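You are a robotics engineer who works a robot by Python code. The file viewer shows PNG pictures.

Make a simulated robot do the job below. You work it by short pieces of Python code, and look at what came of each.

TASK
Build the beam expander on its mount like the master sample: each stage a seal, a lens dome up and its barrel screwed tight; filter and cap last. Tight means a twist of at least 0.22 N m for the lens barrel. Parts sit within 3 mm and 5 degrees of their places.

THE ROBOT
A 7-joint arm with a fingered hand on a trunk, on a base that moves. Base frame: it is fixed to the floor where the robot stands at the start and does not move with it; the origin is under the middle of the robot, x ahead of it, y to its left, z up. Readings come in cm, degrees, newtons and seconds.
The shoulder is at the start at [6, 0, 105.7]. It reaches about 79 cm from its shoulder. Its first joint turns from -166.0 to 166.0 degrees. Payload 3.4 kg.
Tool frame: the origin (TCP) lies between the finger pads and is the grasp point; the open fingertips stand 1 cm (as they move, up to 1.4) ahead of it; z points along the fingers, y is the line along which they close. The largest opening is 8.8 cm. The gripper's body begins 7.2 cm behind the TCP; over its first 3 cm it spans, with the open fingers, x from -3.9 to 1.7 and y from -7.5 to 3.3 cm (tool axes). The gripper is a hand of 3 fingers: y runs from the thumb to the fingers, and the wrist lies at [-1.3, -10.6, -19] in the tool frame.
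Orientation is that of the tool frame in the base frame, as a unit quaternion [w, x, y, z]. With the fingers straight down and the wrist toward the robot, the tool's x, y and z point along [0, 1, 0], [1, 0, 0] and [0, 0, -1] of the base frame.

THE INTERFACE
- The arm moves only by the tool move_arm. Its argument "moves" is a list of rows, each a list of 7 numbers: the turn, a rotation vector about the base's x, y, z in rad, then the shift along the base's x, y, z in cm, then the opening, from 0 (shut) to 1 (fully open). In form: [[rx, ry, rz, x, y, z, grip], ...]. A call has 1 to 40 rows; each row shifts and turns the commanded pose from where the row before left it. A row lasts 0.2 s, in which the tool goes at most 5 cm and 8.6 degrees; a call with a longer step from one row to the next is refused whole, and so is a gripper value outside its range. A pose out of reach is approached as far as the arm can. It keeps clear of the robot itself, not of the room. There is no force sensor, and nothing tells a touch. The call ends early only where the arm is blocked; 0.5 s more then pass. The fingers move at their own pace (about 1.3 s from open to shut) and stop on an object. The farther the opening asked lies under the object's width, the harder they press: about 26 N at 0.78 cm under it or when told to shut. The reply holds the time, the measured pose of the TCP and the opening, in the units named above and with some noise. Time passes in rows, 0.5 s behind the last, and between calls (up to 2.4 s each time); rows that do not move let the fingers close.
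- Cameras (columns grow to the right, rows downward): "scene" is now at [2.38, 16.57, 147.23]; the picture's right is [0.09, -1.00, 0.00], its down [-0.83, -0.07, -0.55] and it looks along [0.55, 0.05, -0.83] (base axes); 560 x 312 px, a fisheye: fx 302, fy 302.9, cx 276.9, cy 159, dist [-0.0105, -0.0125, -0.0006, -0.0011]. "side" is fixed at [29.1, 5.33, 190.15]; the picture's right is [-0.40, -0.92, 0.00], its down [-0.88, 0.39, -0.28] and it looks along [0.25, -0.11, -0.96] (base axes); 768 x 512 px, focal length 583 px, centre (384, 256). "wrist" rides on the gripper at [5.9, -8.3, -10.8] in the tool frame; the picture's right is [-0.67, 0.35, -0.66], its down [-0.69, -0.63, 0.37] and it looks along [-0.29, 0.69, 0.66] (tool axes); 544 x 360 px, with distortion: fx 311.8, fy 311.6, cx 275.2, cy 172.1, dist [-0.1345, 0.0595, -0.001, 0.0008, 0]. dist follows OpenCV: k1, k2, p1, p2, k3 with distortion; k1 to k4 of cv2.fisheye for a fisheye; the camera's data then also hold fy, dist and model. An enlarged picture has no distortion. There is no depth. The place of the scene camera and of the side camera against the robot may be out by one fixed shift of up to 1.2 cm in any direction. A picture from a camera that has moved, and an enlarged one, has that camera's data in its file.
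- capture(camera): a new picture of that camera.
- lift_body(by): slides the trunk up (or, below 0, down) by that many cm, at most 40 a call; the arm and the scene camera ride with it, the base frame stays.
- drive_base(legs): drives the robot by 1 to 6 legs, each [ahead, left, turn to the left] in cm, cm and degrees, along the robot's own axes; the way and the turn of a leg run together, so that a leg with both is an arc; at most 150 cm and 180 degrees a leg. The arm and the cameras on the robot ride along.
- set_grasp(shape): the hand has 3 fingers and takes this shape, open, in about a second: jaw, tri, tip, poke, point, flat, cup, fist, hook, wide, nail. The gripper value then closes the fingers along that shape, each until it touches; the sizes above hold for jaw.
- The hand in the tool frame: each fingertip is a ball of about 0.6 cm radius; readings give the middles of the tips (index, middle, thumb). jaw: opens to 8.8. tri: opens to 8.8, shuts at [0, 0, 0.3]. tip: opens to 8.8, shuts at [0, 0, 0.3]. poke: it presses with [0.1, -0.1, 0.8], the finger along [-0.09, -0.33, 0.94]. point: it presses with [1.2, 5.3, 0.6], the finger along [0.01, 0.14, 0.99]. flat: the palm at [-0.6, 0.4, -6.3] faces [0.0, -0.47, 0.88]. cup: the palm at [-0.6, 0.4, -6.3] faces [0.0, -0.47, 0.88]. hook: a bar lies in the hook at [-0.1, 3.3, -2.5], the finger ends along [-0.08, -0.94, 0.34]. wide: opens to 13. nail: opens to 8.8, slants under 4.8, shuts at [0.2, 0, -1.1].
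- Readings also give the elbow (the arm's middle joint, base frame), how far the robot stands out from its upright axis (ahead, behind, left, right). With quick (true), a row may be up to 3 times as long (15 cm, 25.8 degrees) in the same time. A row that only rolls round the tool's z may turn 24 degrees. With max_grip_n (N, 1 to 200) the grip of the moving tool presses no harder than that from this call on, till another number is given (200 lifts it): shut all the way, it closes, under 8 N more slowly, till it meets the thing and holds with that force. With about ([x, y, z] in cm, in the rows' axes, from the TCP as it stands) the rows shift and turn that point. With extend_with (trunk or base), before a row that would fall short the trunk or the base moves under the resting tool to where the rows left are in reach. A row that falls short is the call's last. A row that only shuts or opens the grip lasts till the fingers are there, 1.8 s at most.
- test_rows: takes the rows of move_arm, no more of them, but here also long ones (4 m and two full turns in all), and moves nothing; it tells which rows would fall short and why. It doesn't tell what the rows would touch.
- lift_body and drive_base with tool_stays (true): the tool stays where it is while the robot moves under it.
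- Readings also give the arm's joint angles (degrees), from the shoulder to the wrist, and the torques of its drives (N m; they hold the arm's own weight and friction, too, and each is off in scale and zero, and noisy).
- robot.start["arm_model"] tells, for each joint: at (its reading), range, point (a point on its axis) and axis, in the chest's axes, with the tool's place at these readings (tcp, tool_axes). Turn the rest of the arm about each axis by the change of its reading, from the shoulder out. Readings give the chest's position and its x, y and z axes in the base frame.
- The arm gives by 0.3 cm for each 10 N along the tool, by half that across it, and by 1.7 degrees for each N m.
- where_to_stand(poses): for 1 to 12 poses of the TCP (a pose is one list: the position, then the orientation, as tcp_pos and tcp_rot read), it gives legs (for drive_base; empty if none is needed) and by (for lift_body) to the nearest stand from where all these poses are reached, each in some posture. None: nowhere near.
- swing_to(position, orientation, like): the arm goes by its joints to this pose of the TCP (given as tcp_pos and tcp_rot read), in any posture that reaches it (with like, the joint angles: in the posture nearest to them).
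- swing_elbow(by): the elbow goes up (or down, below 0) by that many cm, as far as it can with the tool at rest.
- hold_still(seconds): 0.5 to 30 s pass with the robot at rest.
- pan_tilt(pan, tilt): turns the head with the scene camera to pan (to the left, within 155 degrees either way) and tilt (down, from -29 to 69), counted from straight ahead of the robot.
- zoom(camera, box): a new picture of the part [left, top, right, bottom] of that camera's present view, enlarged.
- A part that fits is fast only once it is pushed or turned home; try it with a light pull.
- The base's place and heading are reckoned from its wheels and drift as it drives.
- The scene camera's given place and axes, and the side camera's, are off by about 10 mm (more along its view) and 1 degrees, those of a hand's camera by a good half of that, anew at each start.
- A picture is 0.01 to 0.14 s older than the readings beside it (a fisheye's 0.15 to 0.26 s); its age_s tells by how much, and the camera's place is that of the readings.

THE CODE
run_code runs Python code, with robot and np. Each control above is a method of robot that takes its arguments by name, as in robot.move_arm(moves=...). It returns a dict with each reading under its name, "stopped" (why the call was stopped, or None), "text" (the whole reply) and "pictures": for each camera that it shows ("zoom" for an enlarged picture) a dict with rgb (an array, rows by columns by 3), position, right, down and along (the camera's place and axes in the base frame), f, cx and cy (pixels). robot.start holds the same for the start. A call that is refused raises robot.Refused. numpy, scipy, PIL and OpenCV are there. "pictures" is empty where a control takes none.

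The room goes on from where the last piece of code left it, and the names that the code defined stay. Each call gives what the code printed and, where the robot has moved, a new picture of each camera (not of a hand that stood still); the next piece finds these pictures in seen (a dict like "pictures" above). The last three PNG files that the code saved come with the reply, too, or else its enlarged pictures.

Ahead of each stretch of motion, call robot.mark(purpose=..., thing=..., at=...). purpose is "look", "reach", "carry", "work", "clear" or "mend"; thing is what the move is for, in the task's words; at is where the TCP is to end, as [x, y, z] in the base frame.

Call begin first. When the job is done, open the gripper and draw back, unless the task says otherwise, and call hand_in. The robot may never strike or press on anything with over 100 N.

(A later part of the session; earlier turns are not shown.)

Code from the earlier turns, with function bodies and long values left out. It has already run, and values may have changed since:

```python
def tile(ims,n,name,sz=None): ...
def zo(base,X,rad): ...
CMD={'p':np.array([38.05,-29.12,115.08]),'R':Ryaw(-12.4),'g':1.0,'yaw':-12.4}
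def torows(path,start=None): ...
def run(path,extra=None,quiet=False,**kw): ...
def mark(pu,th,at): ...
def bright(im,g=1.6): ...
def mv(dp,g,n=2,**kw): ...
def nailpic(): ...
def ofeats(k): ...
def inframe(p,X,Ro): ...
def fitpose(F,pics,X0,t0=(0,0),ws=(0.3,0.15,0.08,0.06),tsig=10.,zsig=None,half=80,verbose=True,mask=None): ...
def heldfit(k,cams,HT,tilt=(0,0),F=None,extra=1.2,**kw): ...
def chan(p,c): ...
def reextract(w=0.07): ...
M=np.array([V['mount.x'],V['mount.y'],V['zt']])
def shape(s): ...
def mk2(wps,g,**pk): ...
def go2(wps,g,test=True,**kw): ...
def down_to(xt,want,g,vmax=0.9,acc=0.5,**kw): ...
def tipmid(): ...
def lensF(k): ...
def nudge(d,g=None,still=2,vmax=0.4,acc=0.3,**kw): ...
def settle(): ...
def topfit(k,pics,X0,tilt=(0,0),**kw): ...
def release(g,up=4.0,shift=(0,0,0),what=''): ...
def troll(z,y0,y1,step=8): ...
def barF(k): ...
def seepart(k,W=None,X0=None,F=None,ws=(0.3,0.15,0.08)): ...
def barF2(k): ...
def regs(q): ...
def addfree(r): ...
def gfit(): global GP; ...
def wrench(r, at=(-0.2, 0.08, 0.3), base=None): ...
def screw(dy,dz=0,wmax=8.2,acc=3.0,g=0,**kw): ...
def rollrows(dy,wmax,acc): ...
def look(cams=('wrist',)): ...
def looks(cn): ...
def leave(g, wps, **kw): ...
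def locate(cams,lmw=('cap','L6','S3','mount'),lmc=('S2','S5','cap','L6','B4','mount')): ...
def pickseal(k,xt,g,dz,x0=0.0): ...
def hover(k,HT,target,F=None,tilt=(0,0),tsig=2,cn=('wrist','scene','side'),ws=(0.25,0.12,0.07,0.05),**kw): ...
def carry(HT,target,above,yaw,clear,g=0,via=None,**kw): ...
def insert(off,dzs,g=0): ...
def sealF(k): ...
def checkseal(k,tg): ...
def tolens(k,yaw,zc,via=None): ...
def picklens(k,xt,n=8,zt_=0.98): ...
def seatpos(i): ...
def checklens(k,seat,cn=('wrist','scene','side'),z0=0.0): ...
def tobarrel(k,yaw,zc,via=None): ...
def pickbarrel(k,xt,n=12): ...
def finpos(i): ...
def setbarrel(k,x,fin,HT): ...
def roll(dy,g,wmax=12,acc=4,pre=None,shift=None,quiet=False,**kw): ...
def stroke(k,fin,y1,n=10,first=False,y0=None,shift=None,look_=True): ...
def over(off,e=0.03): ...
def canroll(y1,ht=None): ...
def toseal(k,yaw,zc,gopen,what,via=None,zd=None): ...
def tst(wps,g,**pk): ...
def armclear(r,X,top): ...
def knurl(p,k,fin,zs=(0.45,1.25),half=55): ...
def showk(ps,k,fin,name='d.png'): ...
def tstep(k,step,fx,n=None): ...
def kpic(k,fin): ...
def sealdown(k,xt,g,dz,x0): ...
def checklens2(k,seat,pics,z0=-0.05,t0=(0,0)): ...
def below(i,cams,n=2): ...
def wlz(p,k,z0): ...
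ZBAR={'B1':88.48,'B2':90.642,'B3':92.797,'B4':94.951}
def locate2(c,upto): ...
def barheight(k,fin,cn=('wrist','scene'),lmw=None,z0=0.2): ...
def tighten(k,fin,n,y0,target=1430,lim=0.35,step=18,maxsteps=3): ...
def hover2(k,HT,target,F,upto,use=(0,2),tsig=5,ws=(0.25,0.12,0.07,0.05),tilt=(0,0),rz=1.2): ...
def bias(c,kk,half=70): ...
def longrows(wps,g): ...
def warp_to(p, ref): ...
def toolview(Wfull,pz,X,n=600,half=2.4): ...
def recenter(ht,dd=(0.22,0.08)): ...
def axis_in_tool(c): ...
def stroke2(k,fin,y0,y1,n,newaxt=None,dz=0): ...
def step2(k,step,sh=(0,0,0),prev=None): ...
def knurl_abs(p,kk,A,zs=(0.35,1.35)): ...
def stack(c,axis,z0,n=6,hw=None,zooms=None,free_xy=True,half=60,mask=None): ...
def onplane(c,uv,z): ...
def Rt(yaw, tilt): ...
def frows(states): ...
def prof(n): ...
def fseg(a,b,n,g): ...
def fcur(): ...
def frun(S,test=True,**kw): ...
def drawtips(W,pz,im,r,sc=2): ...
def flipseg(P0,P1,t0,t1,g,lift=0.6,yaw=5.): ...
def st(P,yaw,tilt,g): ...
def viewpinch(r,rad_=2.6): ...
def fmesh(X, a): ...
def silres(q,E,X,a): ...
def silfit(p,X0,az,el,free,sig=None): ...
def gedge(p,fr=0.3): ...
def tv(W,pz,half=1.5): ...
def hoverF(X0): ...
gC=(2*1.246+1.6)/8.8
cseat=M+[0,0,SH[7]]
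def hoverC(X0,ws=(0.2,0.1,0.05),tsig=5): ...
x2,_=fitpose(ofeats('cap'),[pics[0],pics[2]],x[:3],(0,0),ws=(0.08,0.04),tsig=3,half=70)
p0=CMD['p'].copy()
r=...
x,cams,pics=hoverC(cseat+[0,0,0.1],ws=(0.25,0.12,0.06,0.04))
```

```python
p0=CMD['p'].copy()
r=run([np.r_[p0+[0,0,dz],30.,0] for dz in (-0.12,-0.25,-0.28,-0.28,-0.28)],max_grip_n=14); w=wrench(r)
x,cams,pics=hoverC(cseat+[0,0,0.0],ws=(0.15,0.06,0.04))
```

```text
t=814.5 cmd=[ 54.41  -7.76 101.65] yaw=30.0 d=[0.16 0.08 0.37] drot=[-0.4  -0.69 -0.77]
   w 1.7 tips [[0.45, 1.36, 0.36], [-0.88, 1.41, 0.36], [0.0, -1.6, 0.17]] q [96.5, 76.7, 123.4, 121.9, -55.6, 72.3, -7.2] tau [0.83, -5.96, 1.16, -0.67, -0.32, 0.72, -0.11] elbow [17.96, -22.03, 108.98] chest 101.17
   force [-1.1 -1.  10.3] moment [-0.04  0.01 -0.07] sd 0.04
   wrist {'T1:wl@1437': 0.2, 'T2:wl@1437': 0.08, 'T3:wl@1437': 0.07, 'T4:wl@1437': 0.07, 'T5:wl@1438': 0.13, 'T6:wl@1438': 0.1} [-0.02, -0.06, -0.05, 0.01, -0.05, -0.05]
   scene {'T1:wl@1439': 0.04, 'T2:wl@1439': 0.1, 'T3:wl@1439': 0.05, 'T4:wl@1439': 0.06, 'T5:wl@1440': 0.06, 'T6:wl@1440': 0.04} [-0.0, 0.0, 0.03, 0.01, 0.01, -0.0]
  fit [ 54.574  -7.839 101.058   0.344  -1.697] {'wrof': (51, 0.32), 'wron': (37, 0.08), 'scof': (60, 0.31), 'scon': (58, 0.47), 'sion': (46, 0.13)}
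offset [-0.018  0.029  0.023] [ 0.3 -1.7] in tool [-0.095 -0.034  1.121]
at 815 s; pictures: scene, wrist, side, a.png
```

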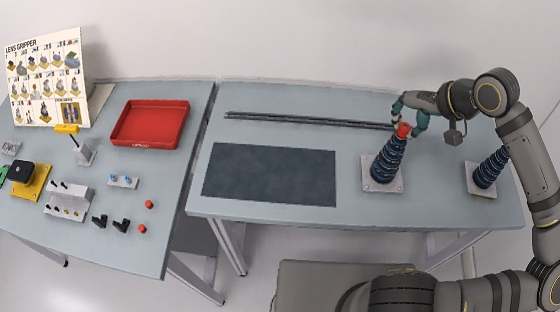

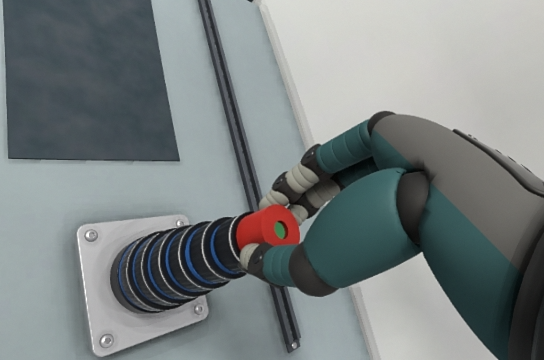

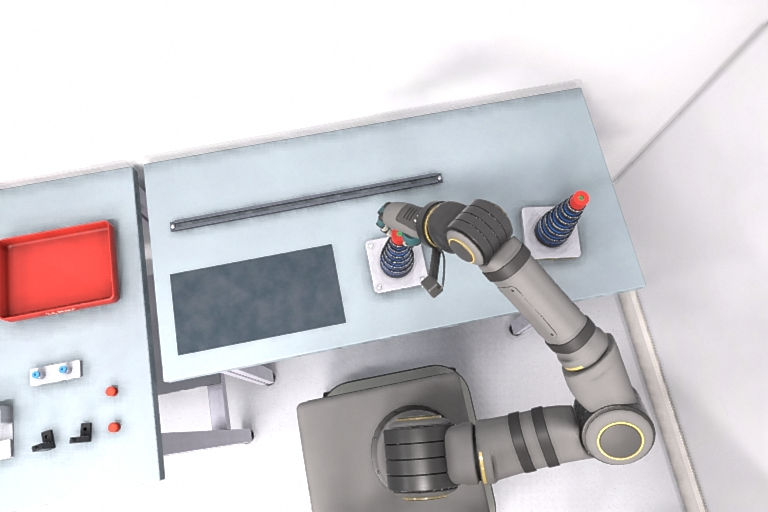

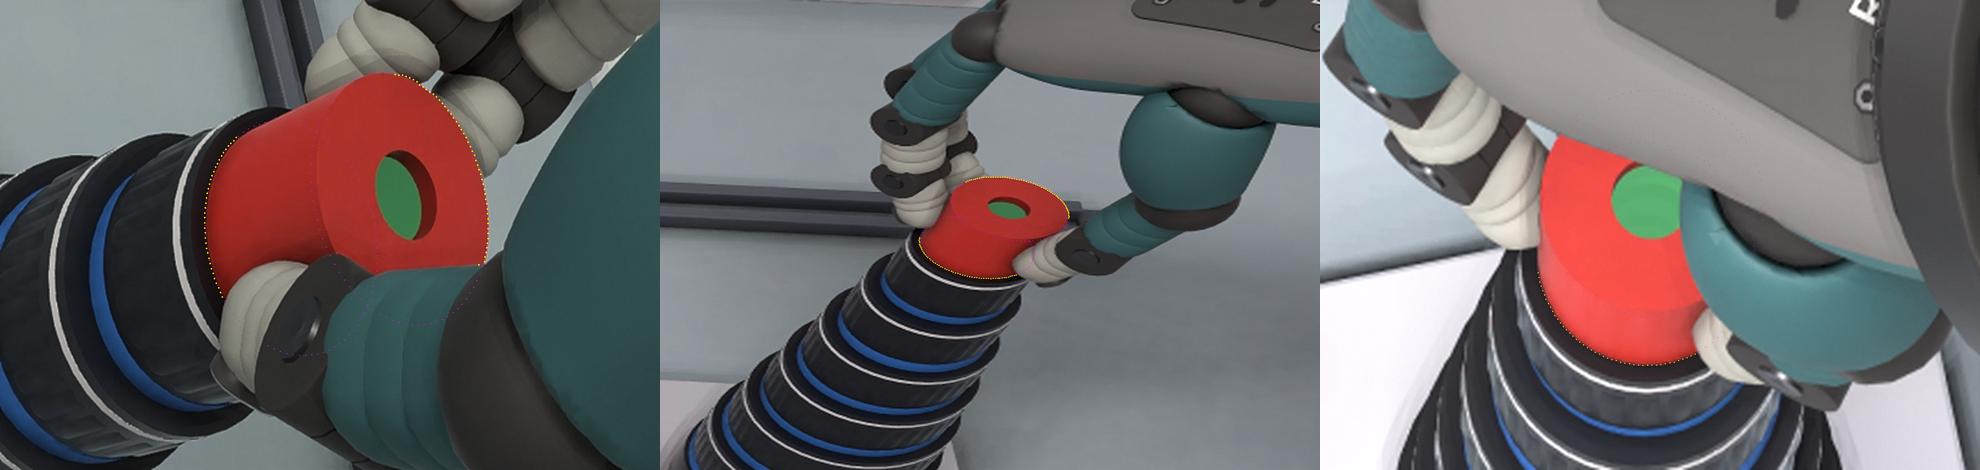

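```python
p0=CMD['p'].copy()
r=run([np.r_[p0+[0,0,dz],30.,0] for dz in (0.25,0.48,0.6,0.6,0.6)]); w=wrench(r)
x,cams,pics=hoverC(cseat+[0,0,0.08],ws=(0.2,0.08,0.04))
```

```text
t=815.6 cmd=[ 54.41  -7.76 102.25] yaw=30.0 d=[ 0.12  0.08 -0.02] drot=[-0.54 -0.48 -0.77]
   w 1.7 tips [[0.45, 1.36, 0.36], [-0.88, 1.41, 0.36], [-0.04, -1.56, 0.25]] q [96.4, 76.4, 123.7, 121.5, -55.3, 72.7, -7.2] tau [0.24, -6.28, 5.07, -2.8, -0.12, -0.81, 0.04] elbow [18.19, -22.06, 108.91] chest 101.15
   force [-1.2  0.9 -1.2] moment [ 0.01 -0.01  0.02] sd 0.04
   wrist {'T1:wl@1447': 0.18, 'T2:wl@1447': 0.09, 'T3:wl@1447': 0.06, 'T4:wl@1447': 0.06, 'T5:wl@1448': 0.14, 'T6:wl@1448': 0.1} [-0.05, -0.06, -0.1, 0.05, -0.0, -0.05]
   scene {'T1:wl@1449': 0.06, 'T2:wl@1449': 0.08, 'T3:wl@1449': 0.05, 'T4:wl@1449': 0.05, 'T5:wl@1450': 0.06, 'T6:wl@1450': 0.04} [0.0, 0.01, 0.01, 0.0, 0.02, 0.02]
  fit [ 54.575  -7.845 101.051  -0.097  -1.021] {'wrof': (50, 0.42), 'wron': (39, 0.13), 'scof': (60, 0.28), 'scon': (60, 0.66), 'siof': (7, 3.0), 'sion': (46, 0.19)}
offset [-0.017  0.023  0.016] [-0.1 -1. ] in tool [-0.1   -0.022  1.312]
at 816 s; pictures: scene, wrist, side, a.png
```

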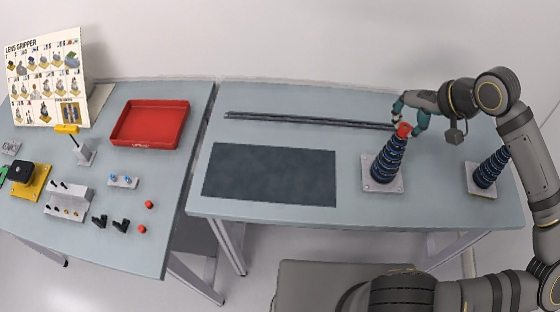

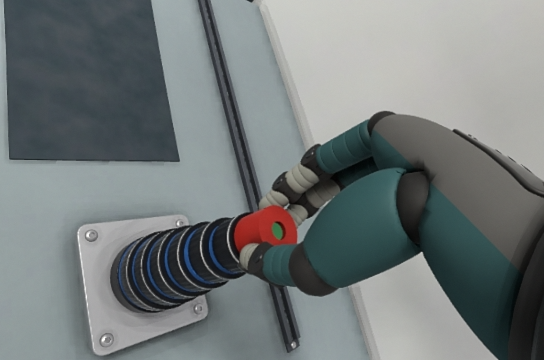

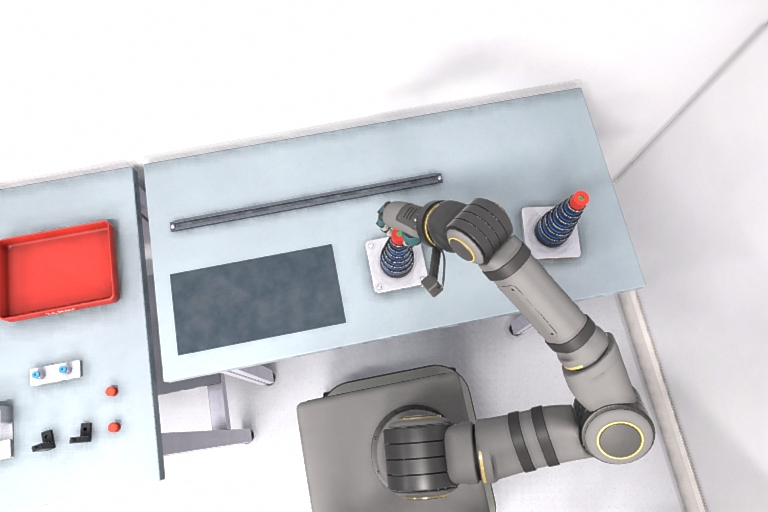

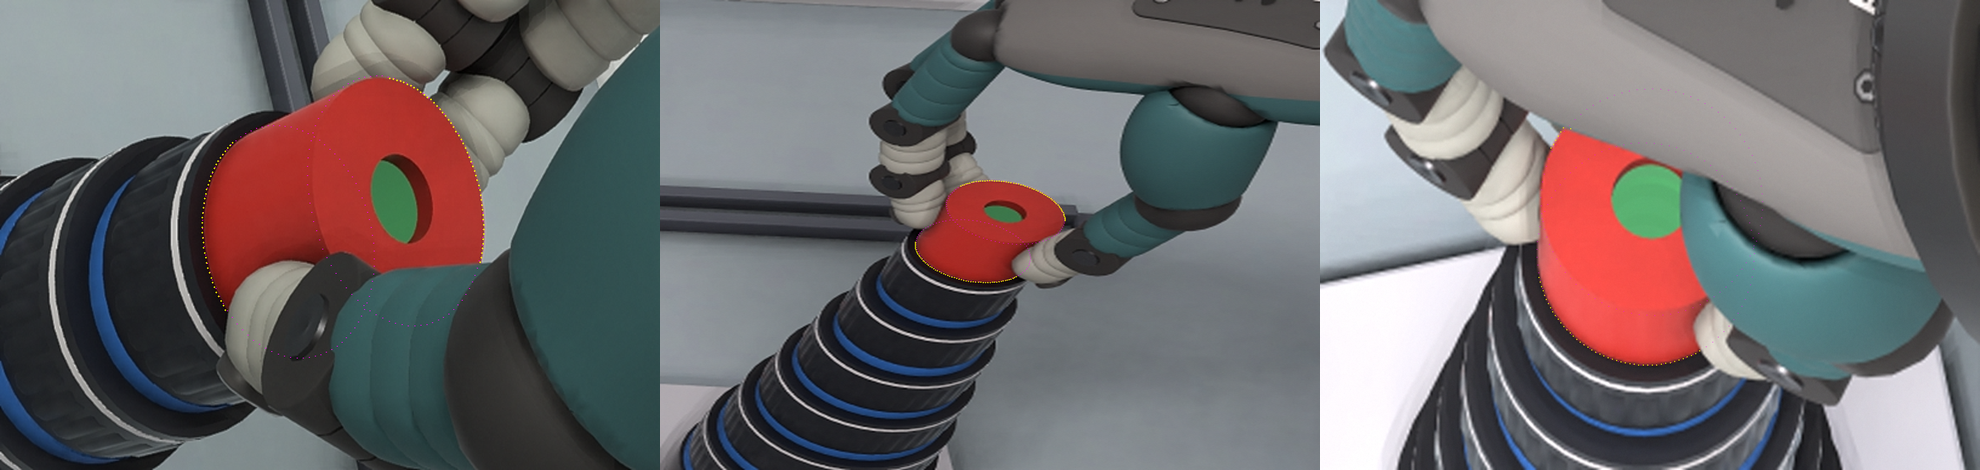

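```python
p0=CMD['p'].copy()
r=run([np.r_[p0+[0,0,dz],30.,0] for dz in (0.1,0.16,0.16,0.16)]); w=wrench(r)
x,cams,pics=hoverC(cseat+[0,0,0.08],ws=(0.2,0.08,0.04))
```

```text
t=816.5 cmd=[ 54.41  -7.76 102.41] yaw=30.0 d=[ 0.16  0.02 -0.1 ] drot=[-0.54 -0.48 -0.77]
   w 1.66 tips [[0.64, 1.36, 0.34], [-0.88, 1.41, 0.36], [0.03, -1.6, 0.32]] q [96.4, 76.4, 123.7, 121.4, -55.2, 72.8, -7.3] tau [0.68, -6.17, 6.22, -3.76, -0.3, -1.18, 0.02] elbow [18.2, -22.0, 109.26] chest 101.15
   force [-2.3  0.5 -4.9] moment [-0.   -0.02  0.02] sd 0.04
   wrist {'T1:wl@1457': 0.15, 'T2:wl@1457': 0.1, 'T3:wl@1457': 0.07, 'T4:wl@1457': 0.07, 'T5:wl@1458': 0.1, 'T6:wl@1458': 0.11} [-0.01, 0.05, -0.03, -0.06, -0.01, 0.03]
   scene {'T1:wl@1459': 0.05, 'T2:wl@1459': 0.08, 'T3:wl@1459': 0.05, 'T4:wl@1459': 0.05, 'T5:wl@1460': 0.05, 'T6:wl@1460': 0.05} [0.0, 0.0, 0.01, 0.0, 0.01, 0.01]
  fit [ 54.579  -7.853 101.035  -0.008  -0.608] {'wrof': (51, 0.48), 'wron': (40, 0.19), 'scof': (60, 0.44), 'scon': (60, 0.6), 'siof': (8, 1.77), 'sion': (46, 0.18)}
offset [-0.013  0.015 -0.   ] [-0.  -0.6] in tool [-0.049 -0.014  1.363]
at 817 s; pictures: scene, wrist, side, a.png
```

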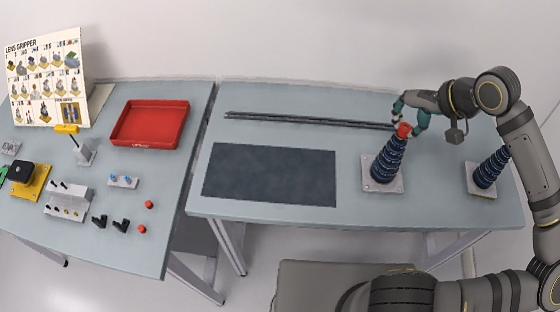

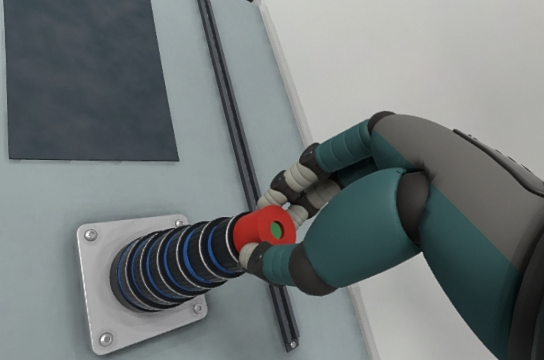

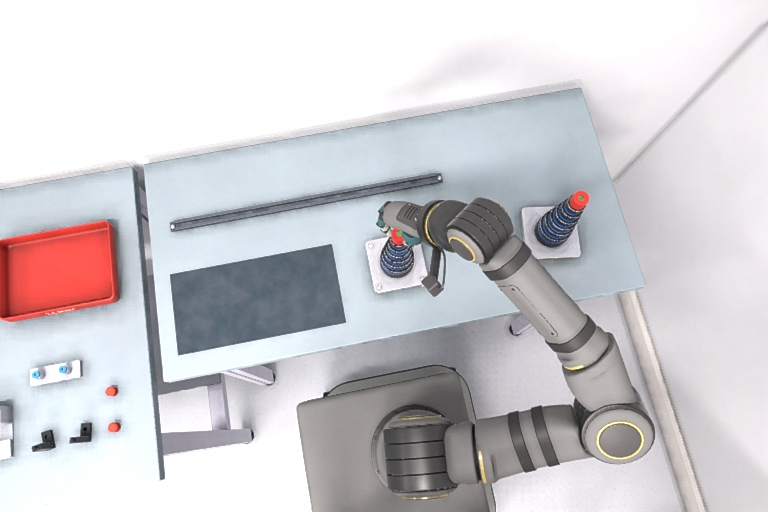

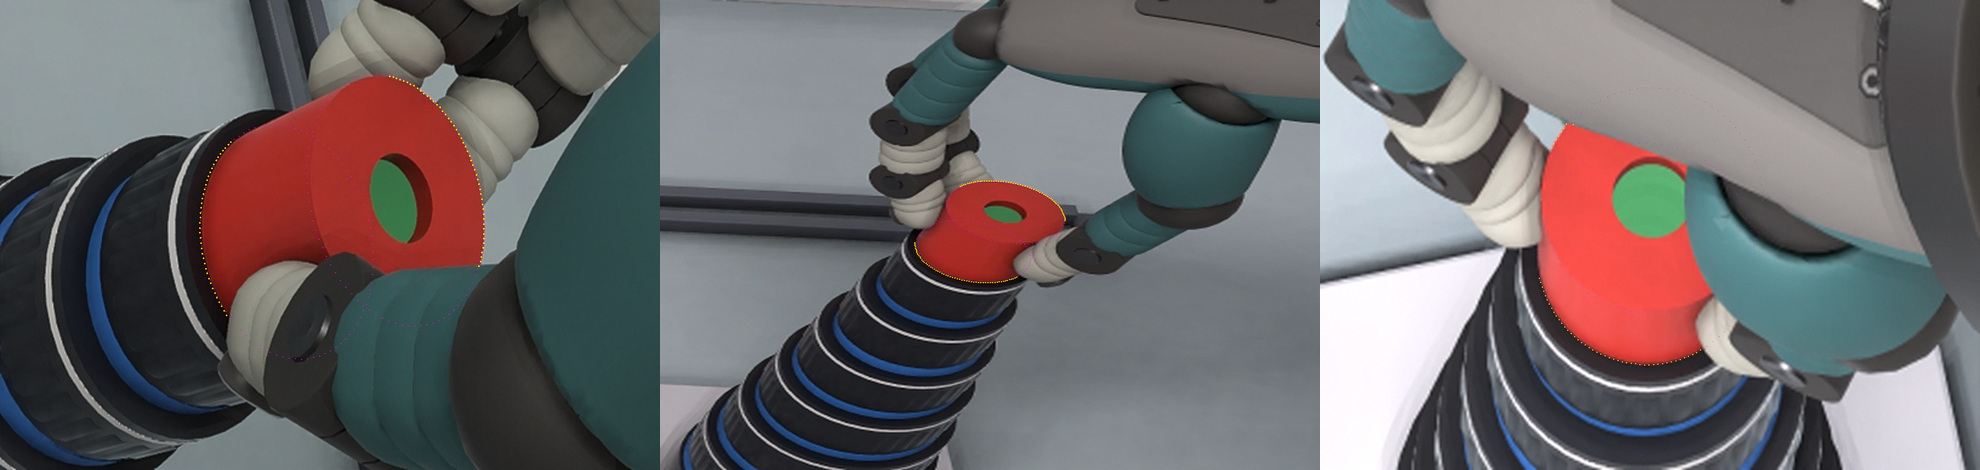

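```python
p0=CMD['p']+[0,0,-0.2]; pe=p0+[0,4.5,9]
mark('clear','cap',pe)
path=[np.r_[p0,30.,0],np.r_[p0,30.,gC]]
tr=[(0,0,0.3),(0,0,1.2),(0,0.2,2.7),(0,0.9,4.5),(0,2.0,6.2),(0,3.2,7.6),(0,4.1,8.6),(0,4.5,9)]
path+=[np.r_[p0+np.array(d),30.,gC+(1-gC)*min(1,(i+1)/6)] for i,d in enumerate(tr)]
t=robot.test_rows(moves=torows(path))['text']; print(t[:200]); assert t.startswith('every row')
r=run(path)
r=settle()
x,cams,pics=hoverC(cseat,ws=(0.15,0.06,0.04))
pt=[zo(c,M+[0,0,9.5],10) for c in cams]; pm=[zo(c,np.array([48.6,-36.5,94.5]),10) for c in cams[1:]]
tile([bright(p['rgb'],1.25) for p in pt+pm],3,'b.png',(660,470))
```

```text
every row is in reach
fingertips at the last pose, as now bent (base frame): [[55.5, -2.0, 110.9], [56.3, -3.3, 111.0], [53.1, -3.9, 110.9]]
t=820.0 cmd=[ 54.41  -3.26 111.21] yaw=30.0 d=[ 0.05 -0.07  0.09] drot=[-0.54 -0.48 -0.77]
   w 8.11 tips [[0.54, 4.81, 0.25], [-0.89, 5.03, 0.31], [-0.04, -5.07, 0.15]] q [89.4, 65.4, 134.1, 110.3, -47.4, 79.4, -0.4] tau [0.62, -5.21, 4.17, -2.62, 0.05, -0.58, 0.05] elbow [21.26, -20.19, 114.41] chest 101.24
t=820.9 cmd=[ 54.41  -3.26 111.21] yaw=30.0 d=[ 0.05 -0.09  0.07] drot=[-0.5  -0.64 -0.77]
   w 8.11 tips [[0.54, 4.81, 0.25], [-0.89, 5.03, 0.31], [-0.04, -5.07, 0.15]] q [89.5, 65.4, 134.1, 110.4, -47.4, 79.4, -0.4] tau [0.1, -5.76, 4.11, -2.86, 0.07, -0.49, 0.03] elbow [21.44, -20.14, 114.56] chest 101.24
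   wrist {'T1:wl@1467': 0.15, 'T2:wl@1467': 0.15, 'T3:wl@1467': 0.13, 'T4:wl@1467': 0.14, 'T5:wl@1468': 0.15, 'T6:wl@1468': 0.1} [-0.01, -0.01, 0.05, 0.01, 0.04, -0.02]
   scene {'T1:wl@1469': 0.06, 'T2:wl@1469': 0.11, 'T3:wl@1469': 0.06, 'T4:wl@1469': 0.05, 'T5:wl@1470': 0.07, 'T6:wl@1470': 0.05} [-0.0, 0.0, 0.04, 0.01, 0.02, 0.0]
  fit [ 54.558  -7.852 101.067  -1.029  -0.639] {'wrof': (9, 0.27), 'wron': (60, 0.19), 'scof': (60, 0.38), 'scon': (60, 0.7)}
offset [-0.033  0.016  0.032] [-1.  -0.6] in tool [-3.876 -2.254 10.326]
at 830 s; pictures: scene, wrist, side, a.png, b.png
```

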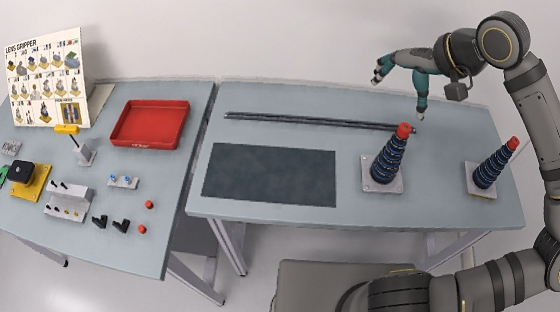

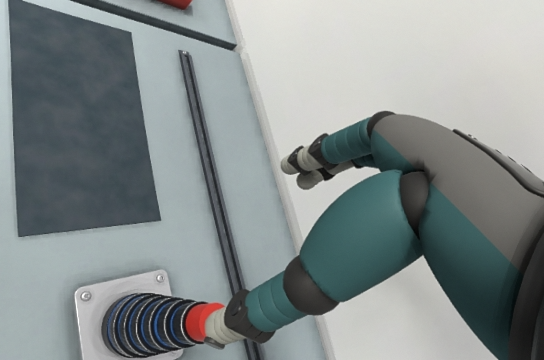

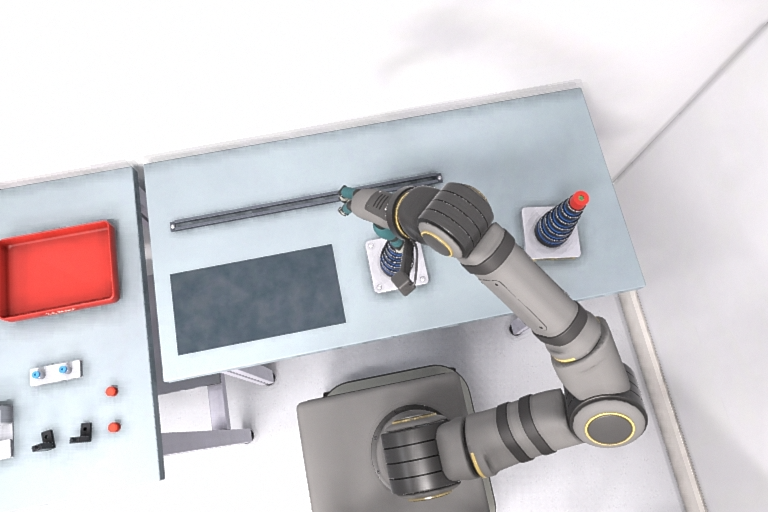

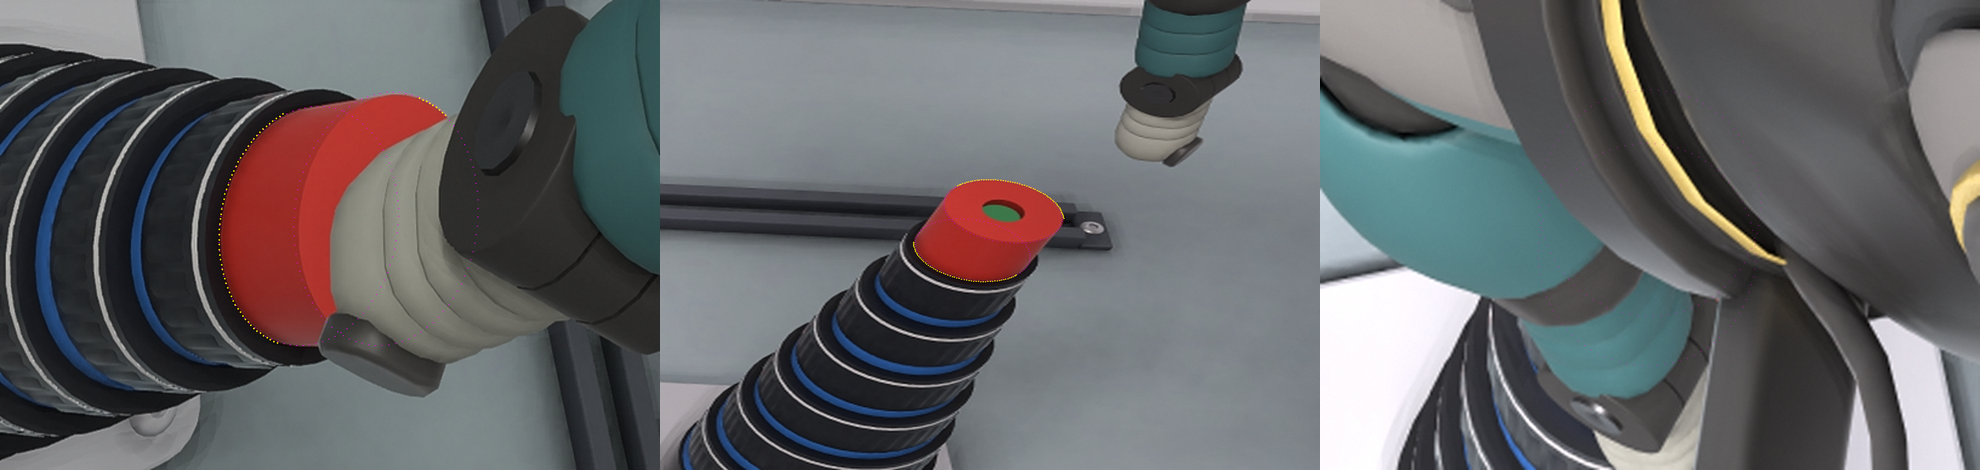

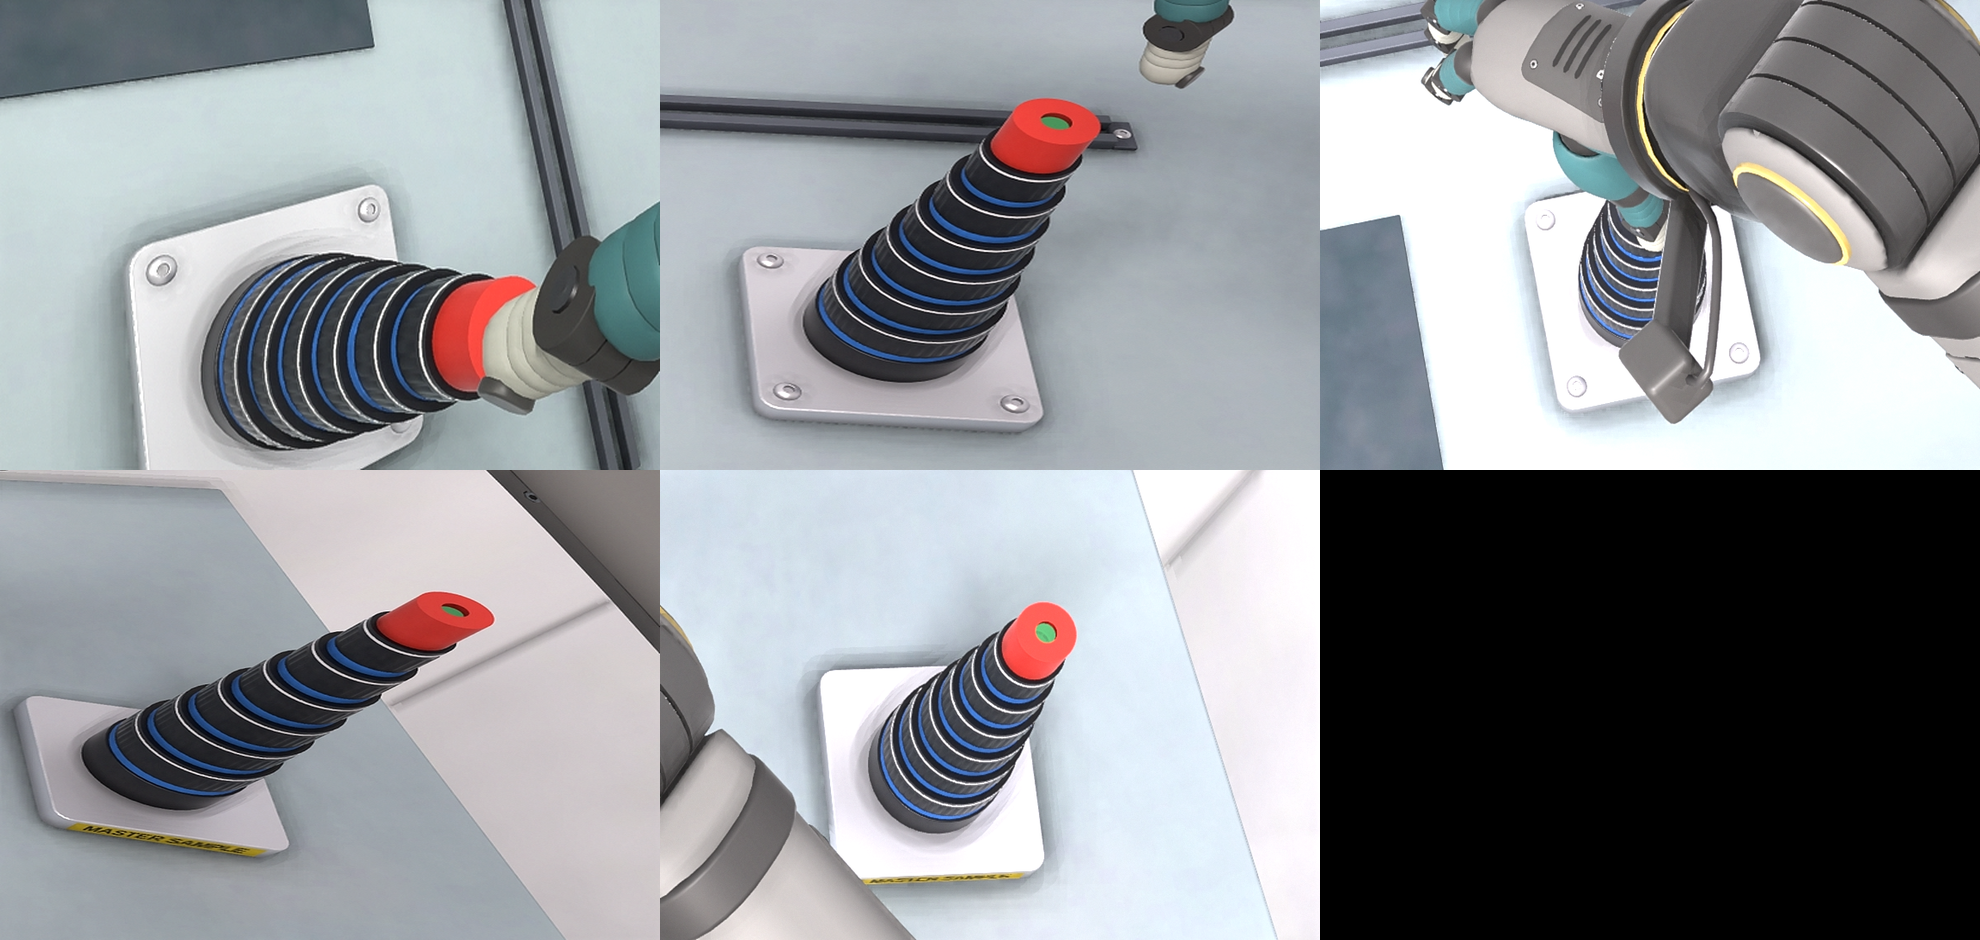

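```python
pe=CMD['p']+[0,13,1.0]
mark('clear','beam expander',pe)
r=go2([(pe,30.)],1.0,vmax=2.8,acc=0.8)
print(armclear(r,M,103.0)[1])
cams=looks(('scene','side')); locate2(cams[0],6)
for c in cams: xs,_=stack(c,M[:2],ZBAR['B1'])
pics=[zo(c,cseat+[0,0,0.8],2.4) for c in cams]
x2,ims=fitpose(ofeats('cap'),pics,cseat,(0,0),ws=(0.12,0.06,0.04),tsig=5,half=70); print('cap',(x2[:3]-cseat).round(3),x2[3:].round(1))
pt=[zo(c,M+[0,0,9.5],10) for c in cams]; pm=[zo(c,np.array([48.6,-36.5,94.5]),10) for c in cams]
pmc=zo(cams[1],np.array([48.6,-36.5,102.2]),2.4)
tile([bright(p['rgb'],1.2) for p in (pt[0],pt[1],pics[1],pm[0],pm[1],pmc)],3,'b.png',(660,470))
```

```text
t=833.1 cmd=[ 54.41   9.74 112.21] yaw=30.0 d=[0.03 0.1  0.11] drot=[-0.54 -0.48 -0.77]
   w 8.11 tips [[0.54, 4.81, 0.25], [-0.89, 5.03, 0.31], [-0.04, -5.07, 0.15]] q [81.7, 50.4, 138.4, 113.1, -43.6, 70.8, 17.1] tau [-0.12, -3.46, 3.0, -4.24, -0.04, -0.58, 0.07] elbow [24.54, -16.22, 119.48] chest 101.24
[32.7, 31.9, 31.8, 32.1, 30.1, 26.9, 20.0]
   scene {'T1:wl@1481': 0.05, 'T2:wl@1481': 0.11, 'T3:wl@1481': 0.07, 'T4:wl@1481': 0.04, 'T5:wl@1482': 0.08, 'T6:wl@1482': 0.07} [-0.0, 0.0, 0.04, 0.01, 0.02, -0.0]
scene axis [54.619 -7.892] z [88.435 90.585 92.737 94.887 97.044 99.195] pitch-2.2 [-0.05  -0.048 -0.049 -0.043 -0.049] [(60, 0.03), (60, 0.03), (60, 0.02), (60, 0.02), (60, 0.02), (60, 0.02)]
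side axis [54.644 -7.893] z [88.262 90.401 92.549 94.694 96.846 99.003] pitch-2.2 [-0.061 -0.053 -0.054 -0.049 -0.043] [(5, 0.03), (11, 0.04), (23, 0.17), (60, 0.11), (60, 0.13), (60, 0.16)]
  fit [ 54.56   -7.844 101.033   0.51    0.807] {'scof': (60, 0.51), 'scon': (60, 0.79), 'siof': (60, 0.12), 'sion': (60, 0.14)}
cap [-0.032  0.024 -0.002] [0.5 0.8]
at 846 s; pictures: scene, wrist, side, b.png
```

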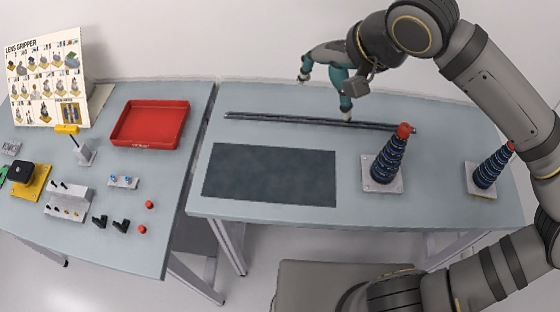

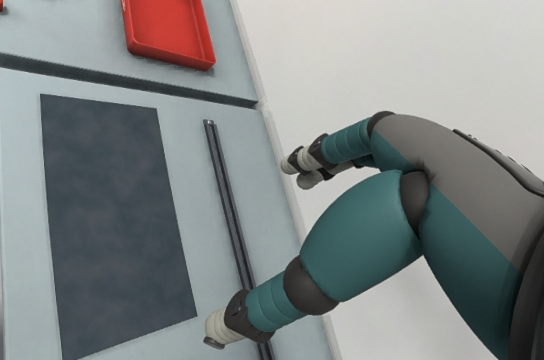

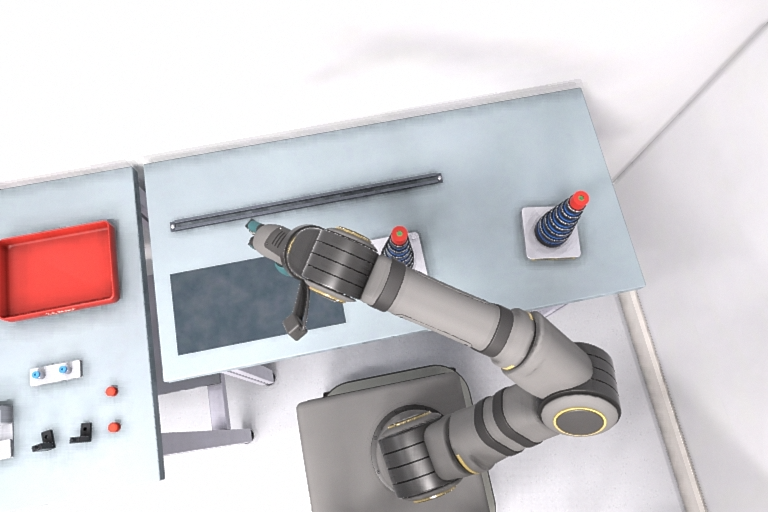

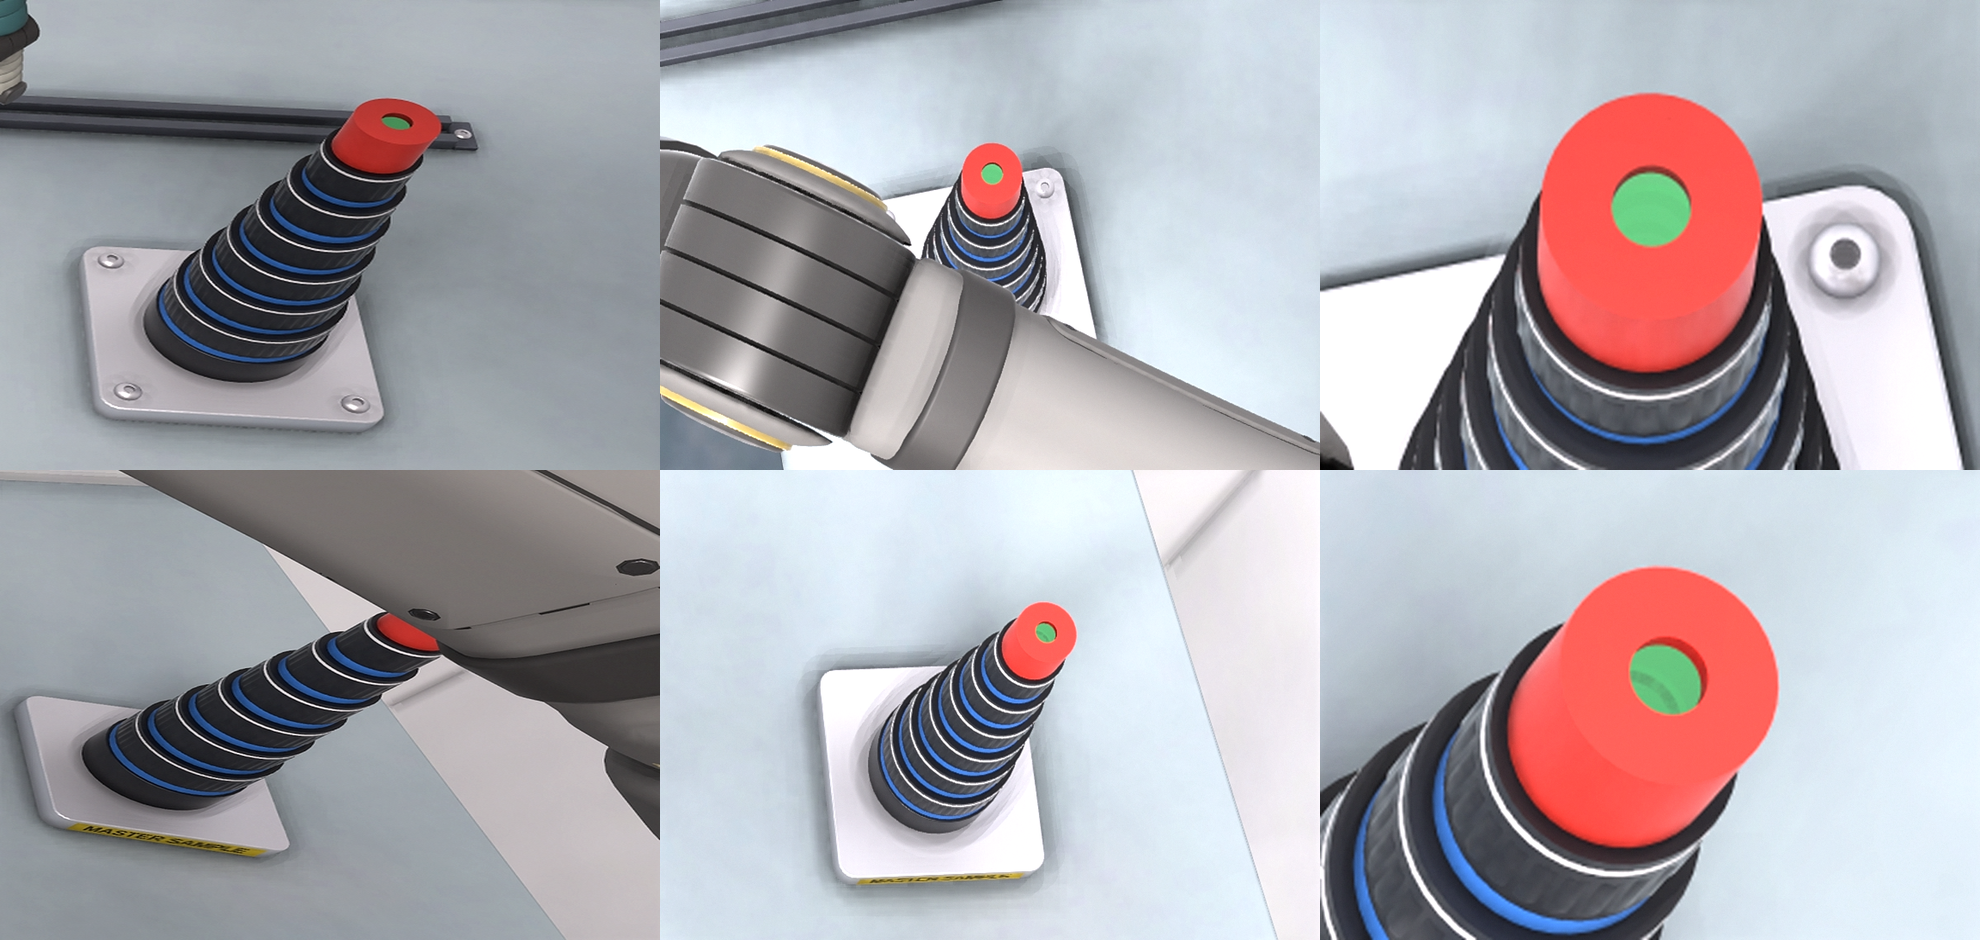

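Request:
hand_in()

```text
Handed in.
```

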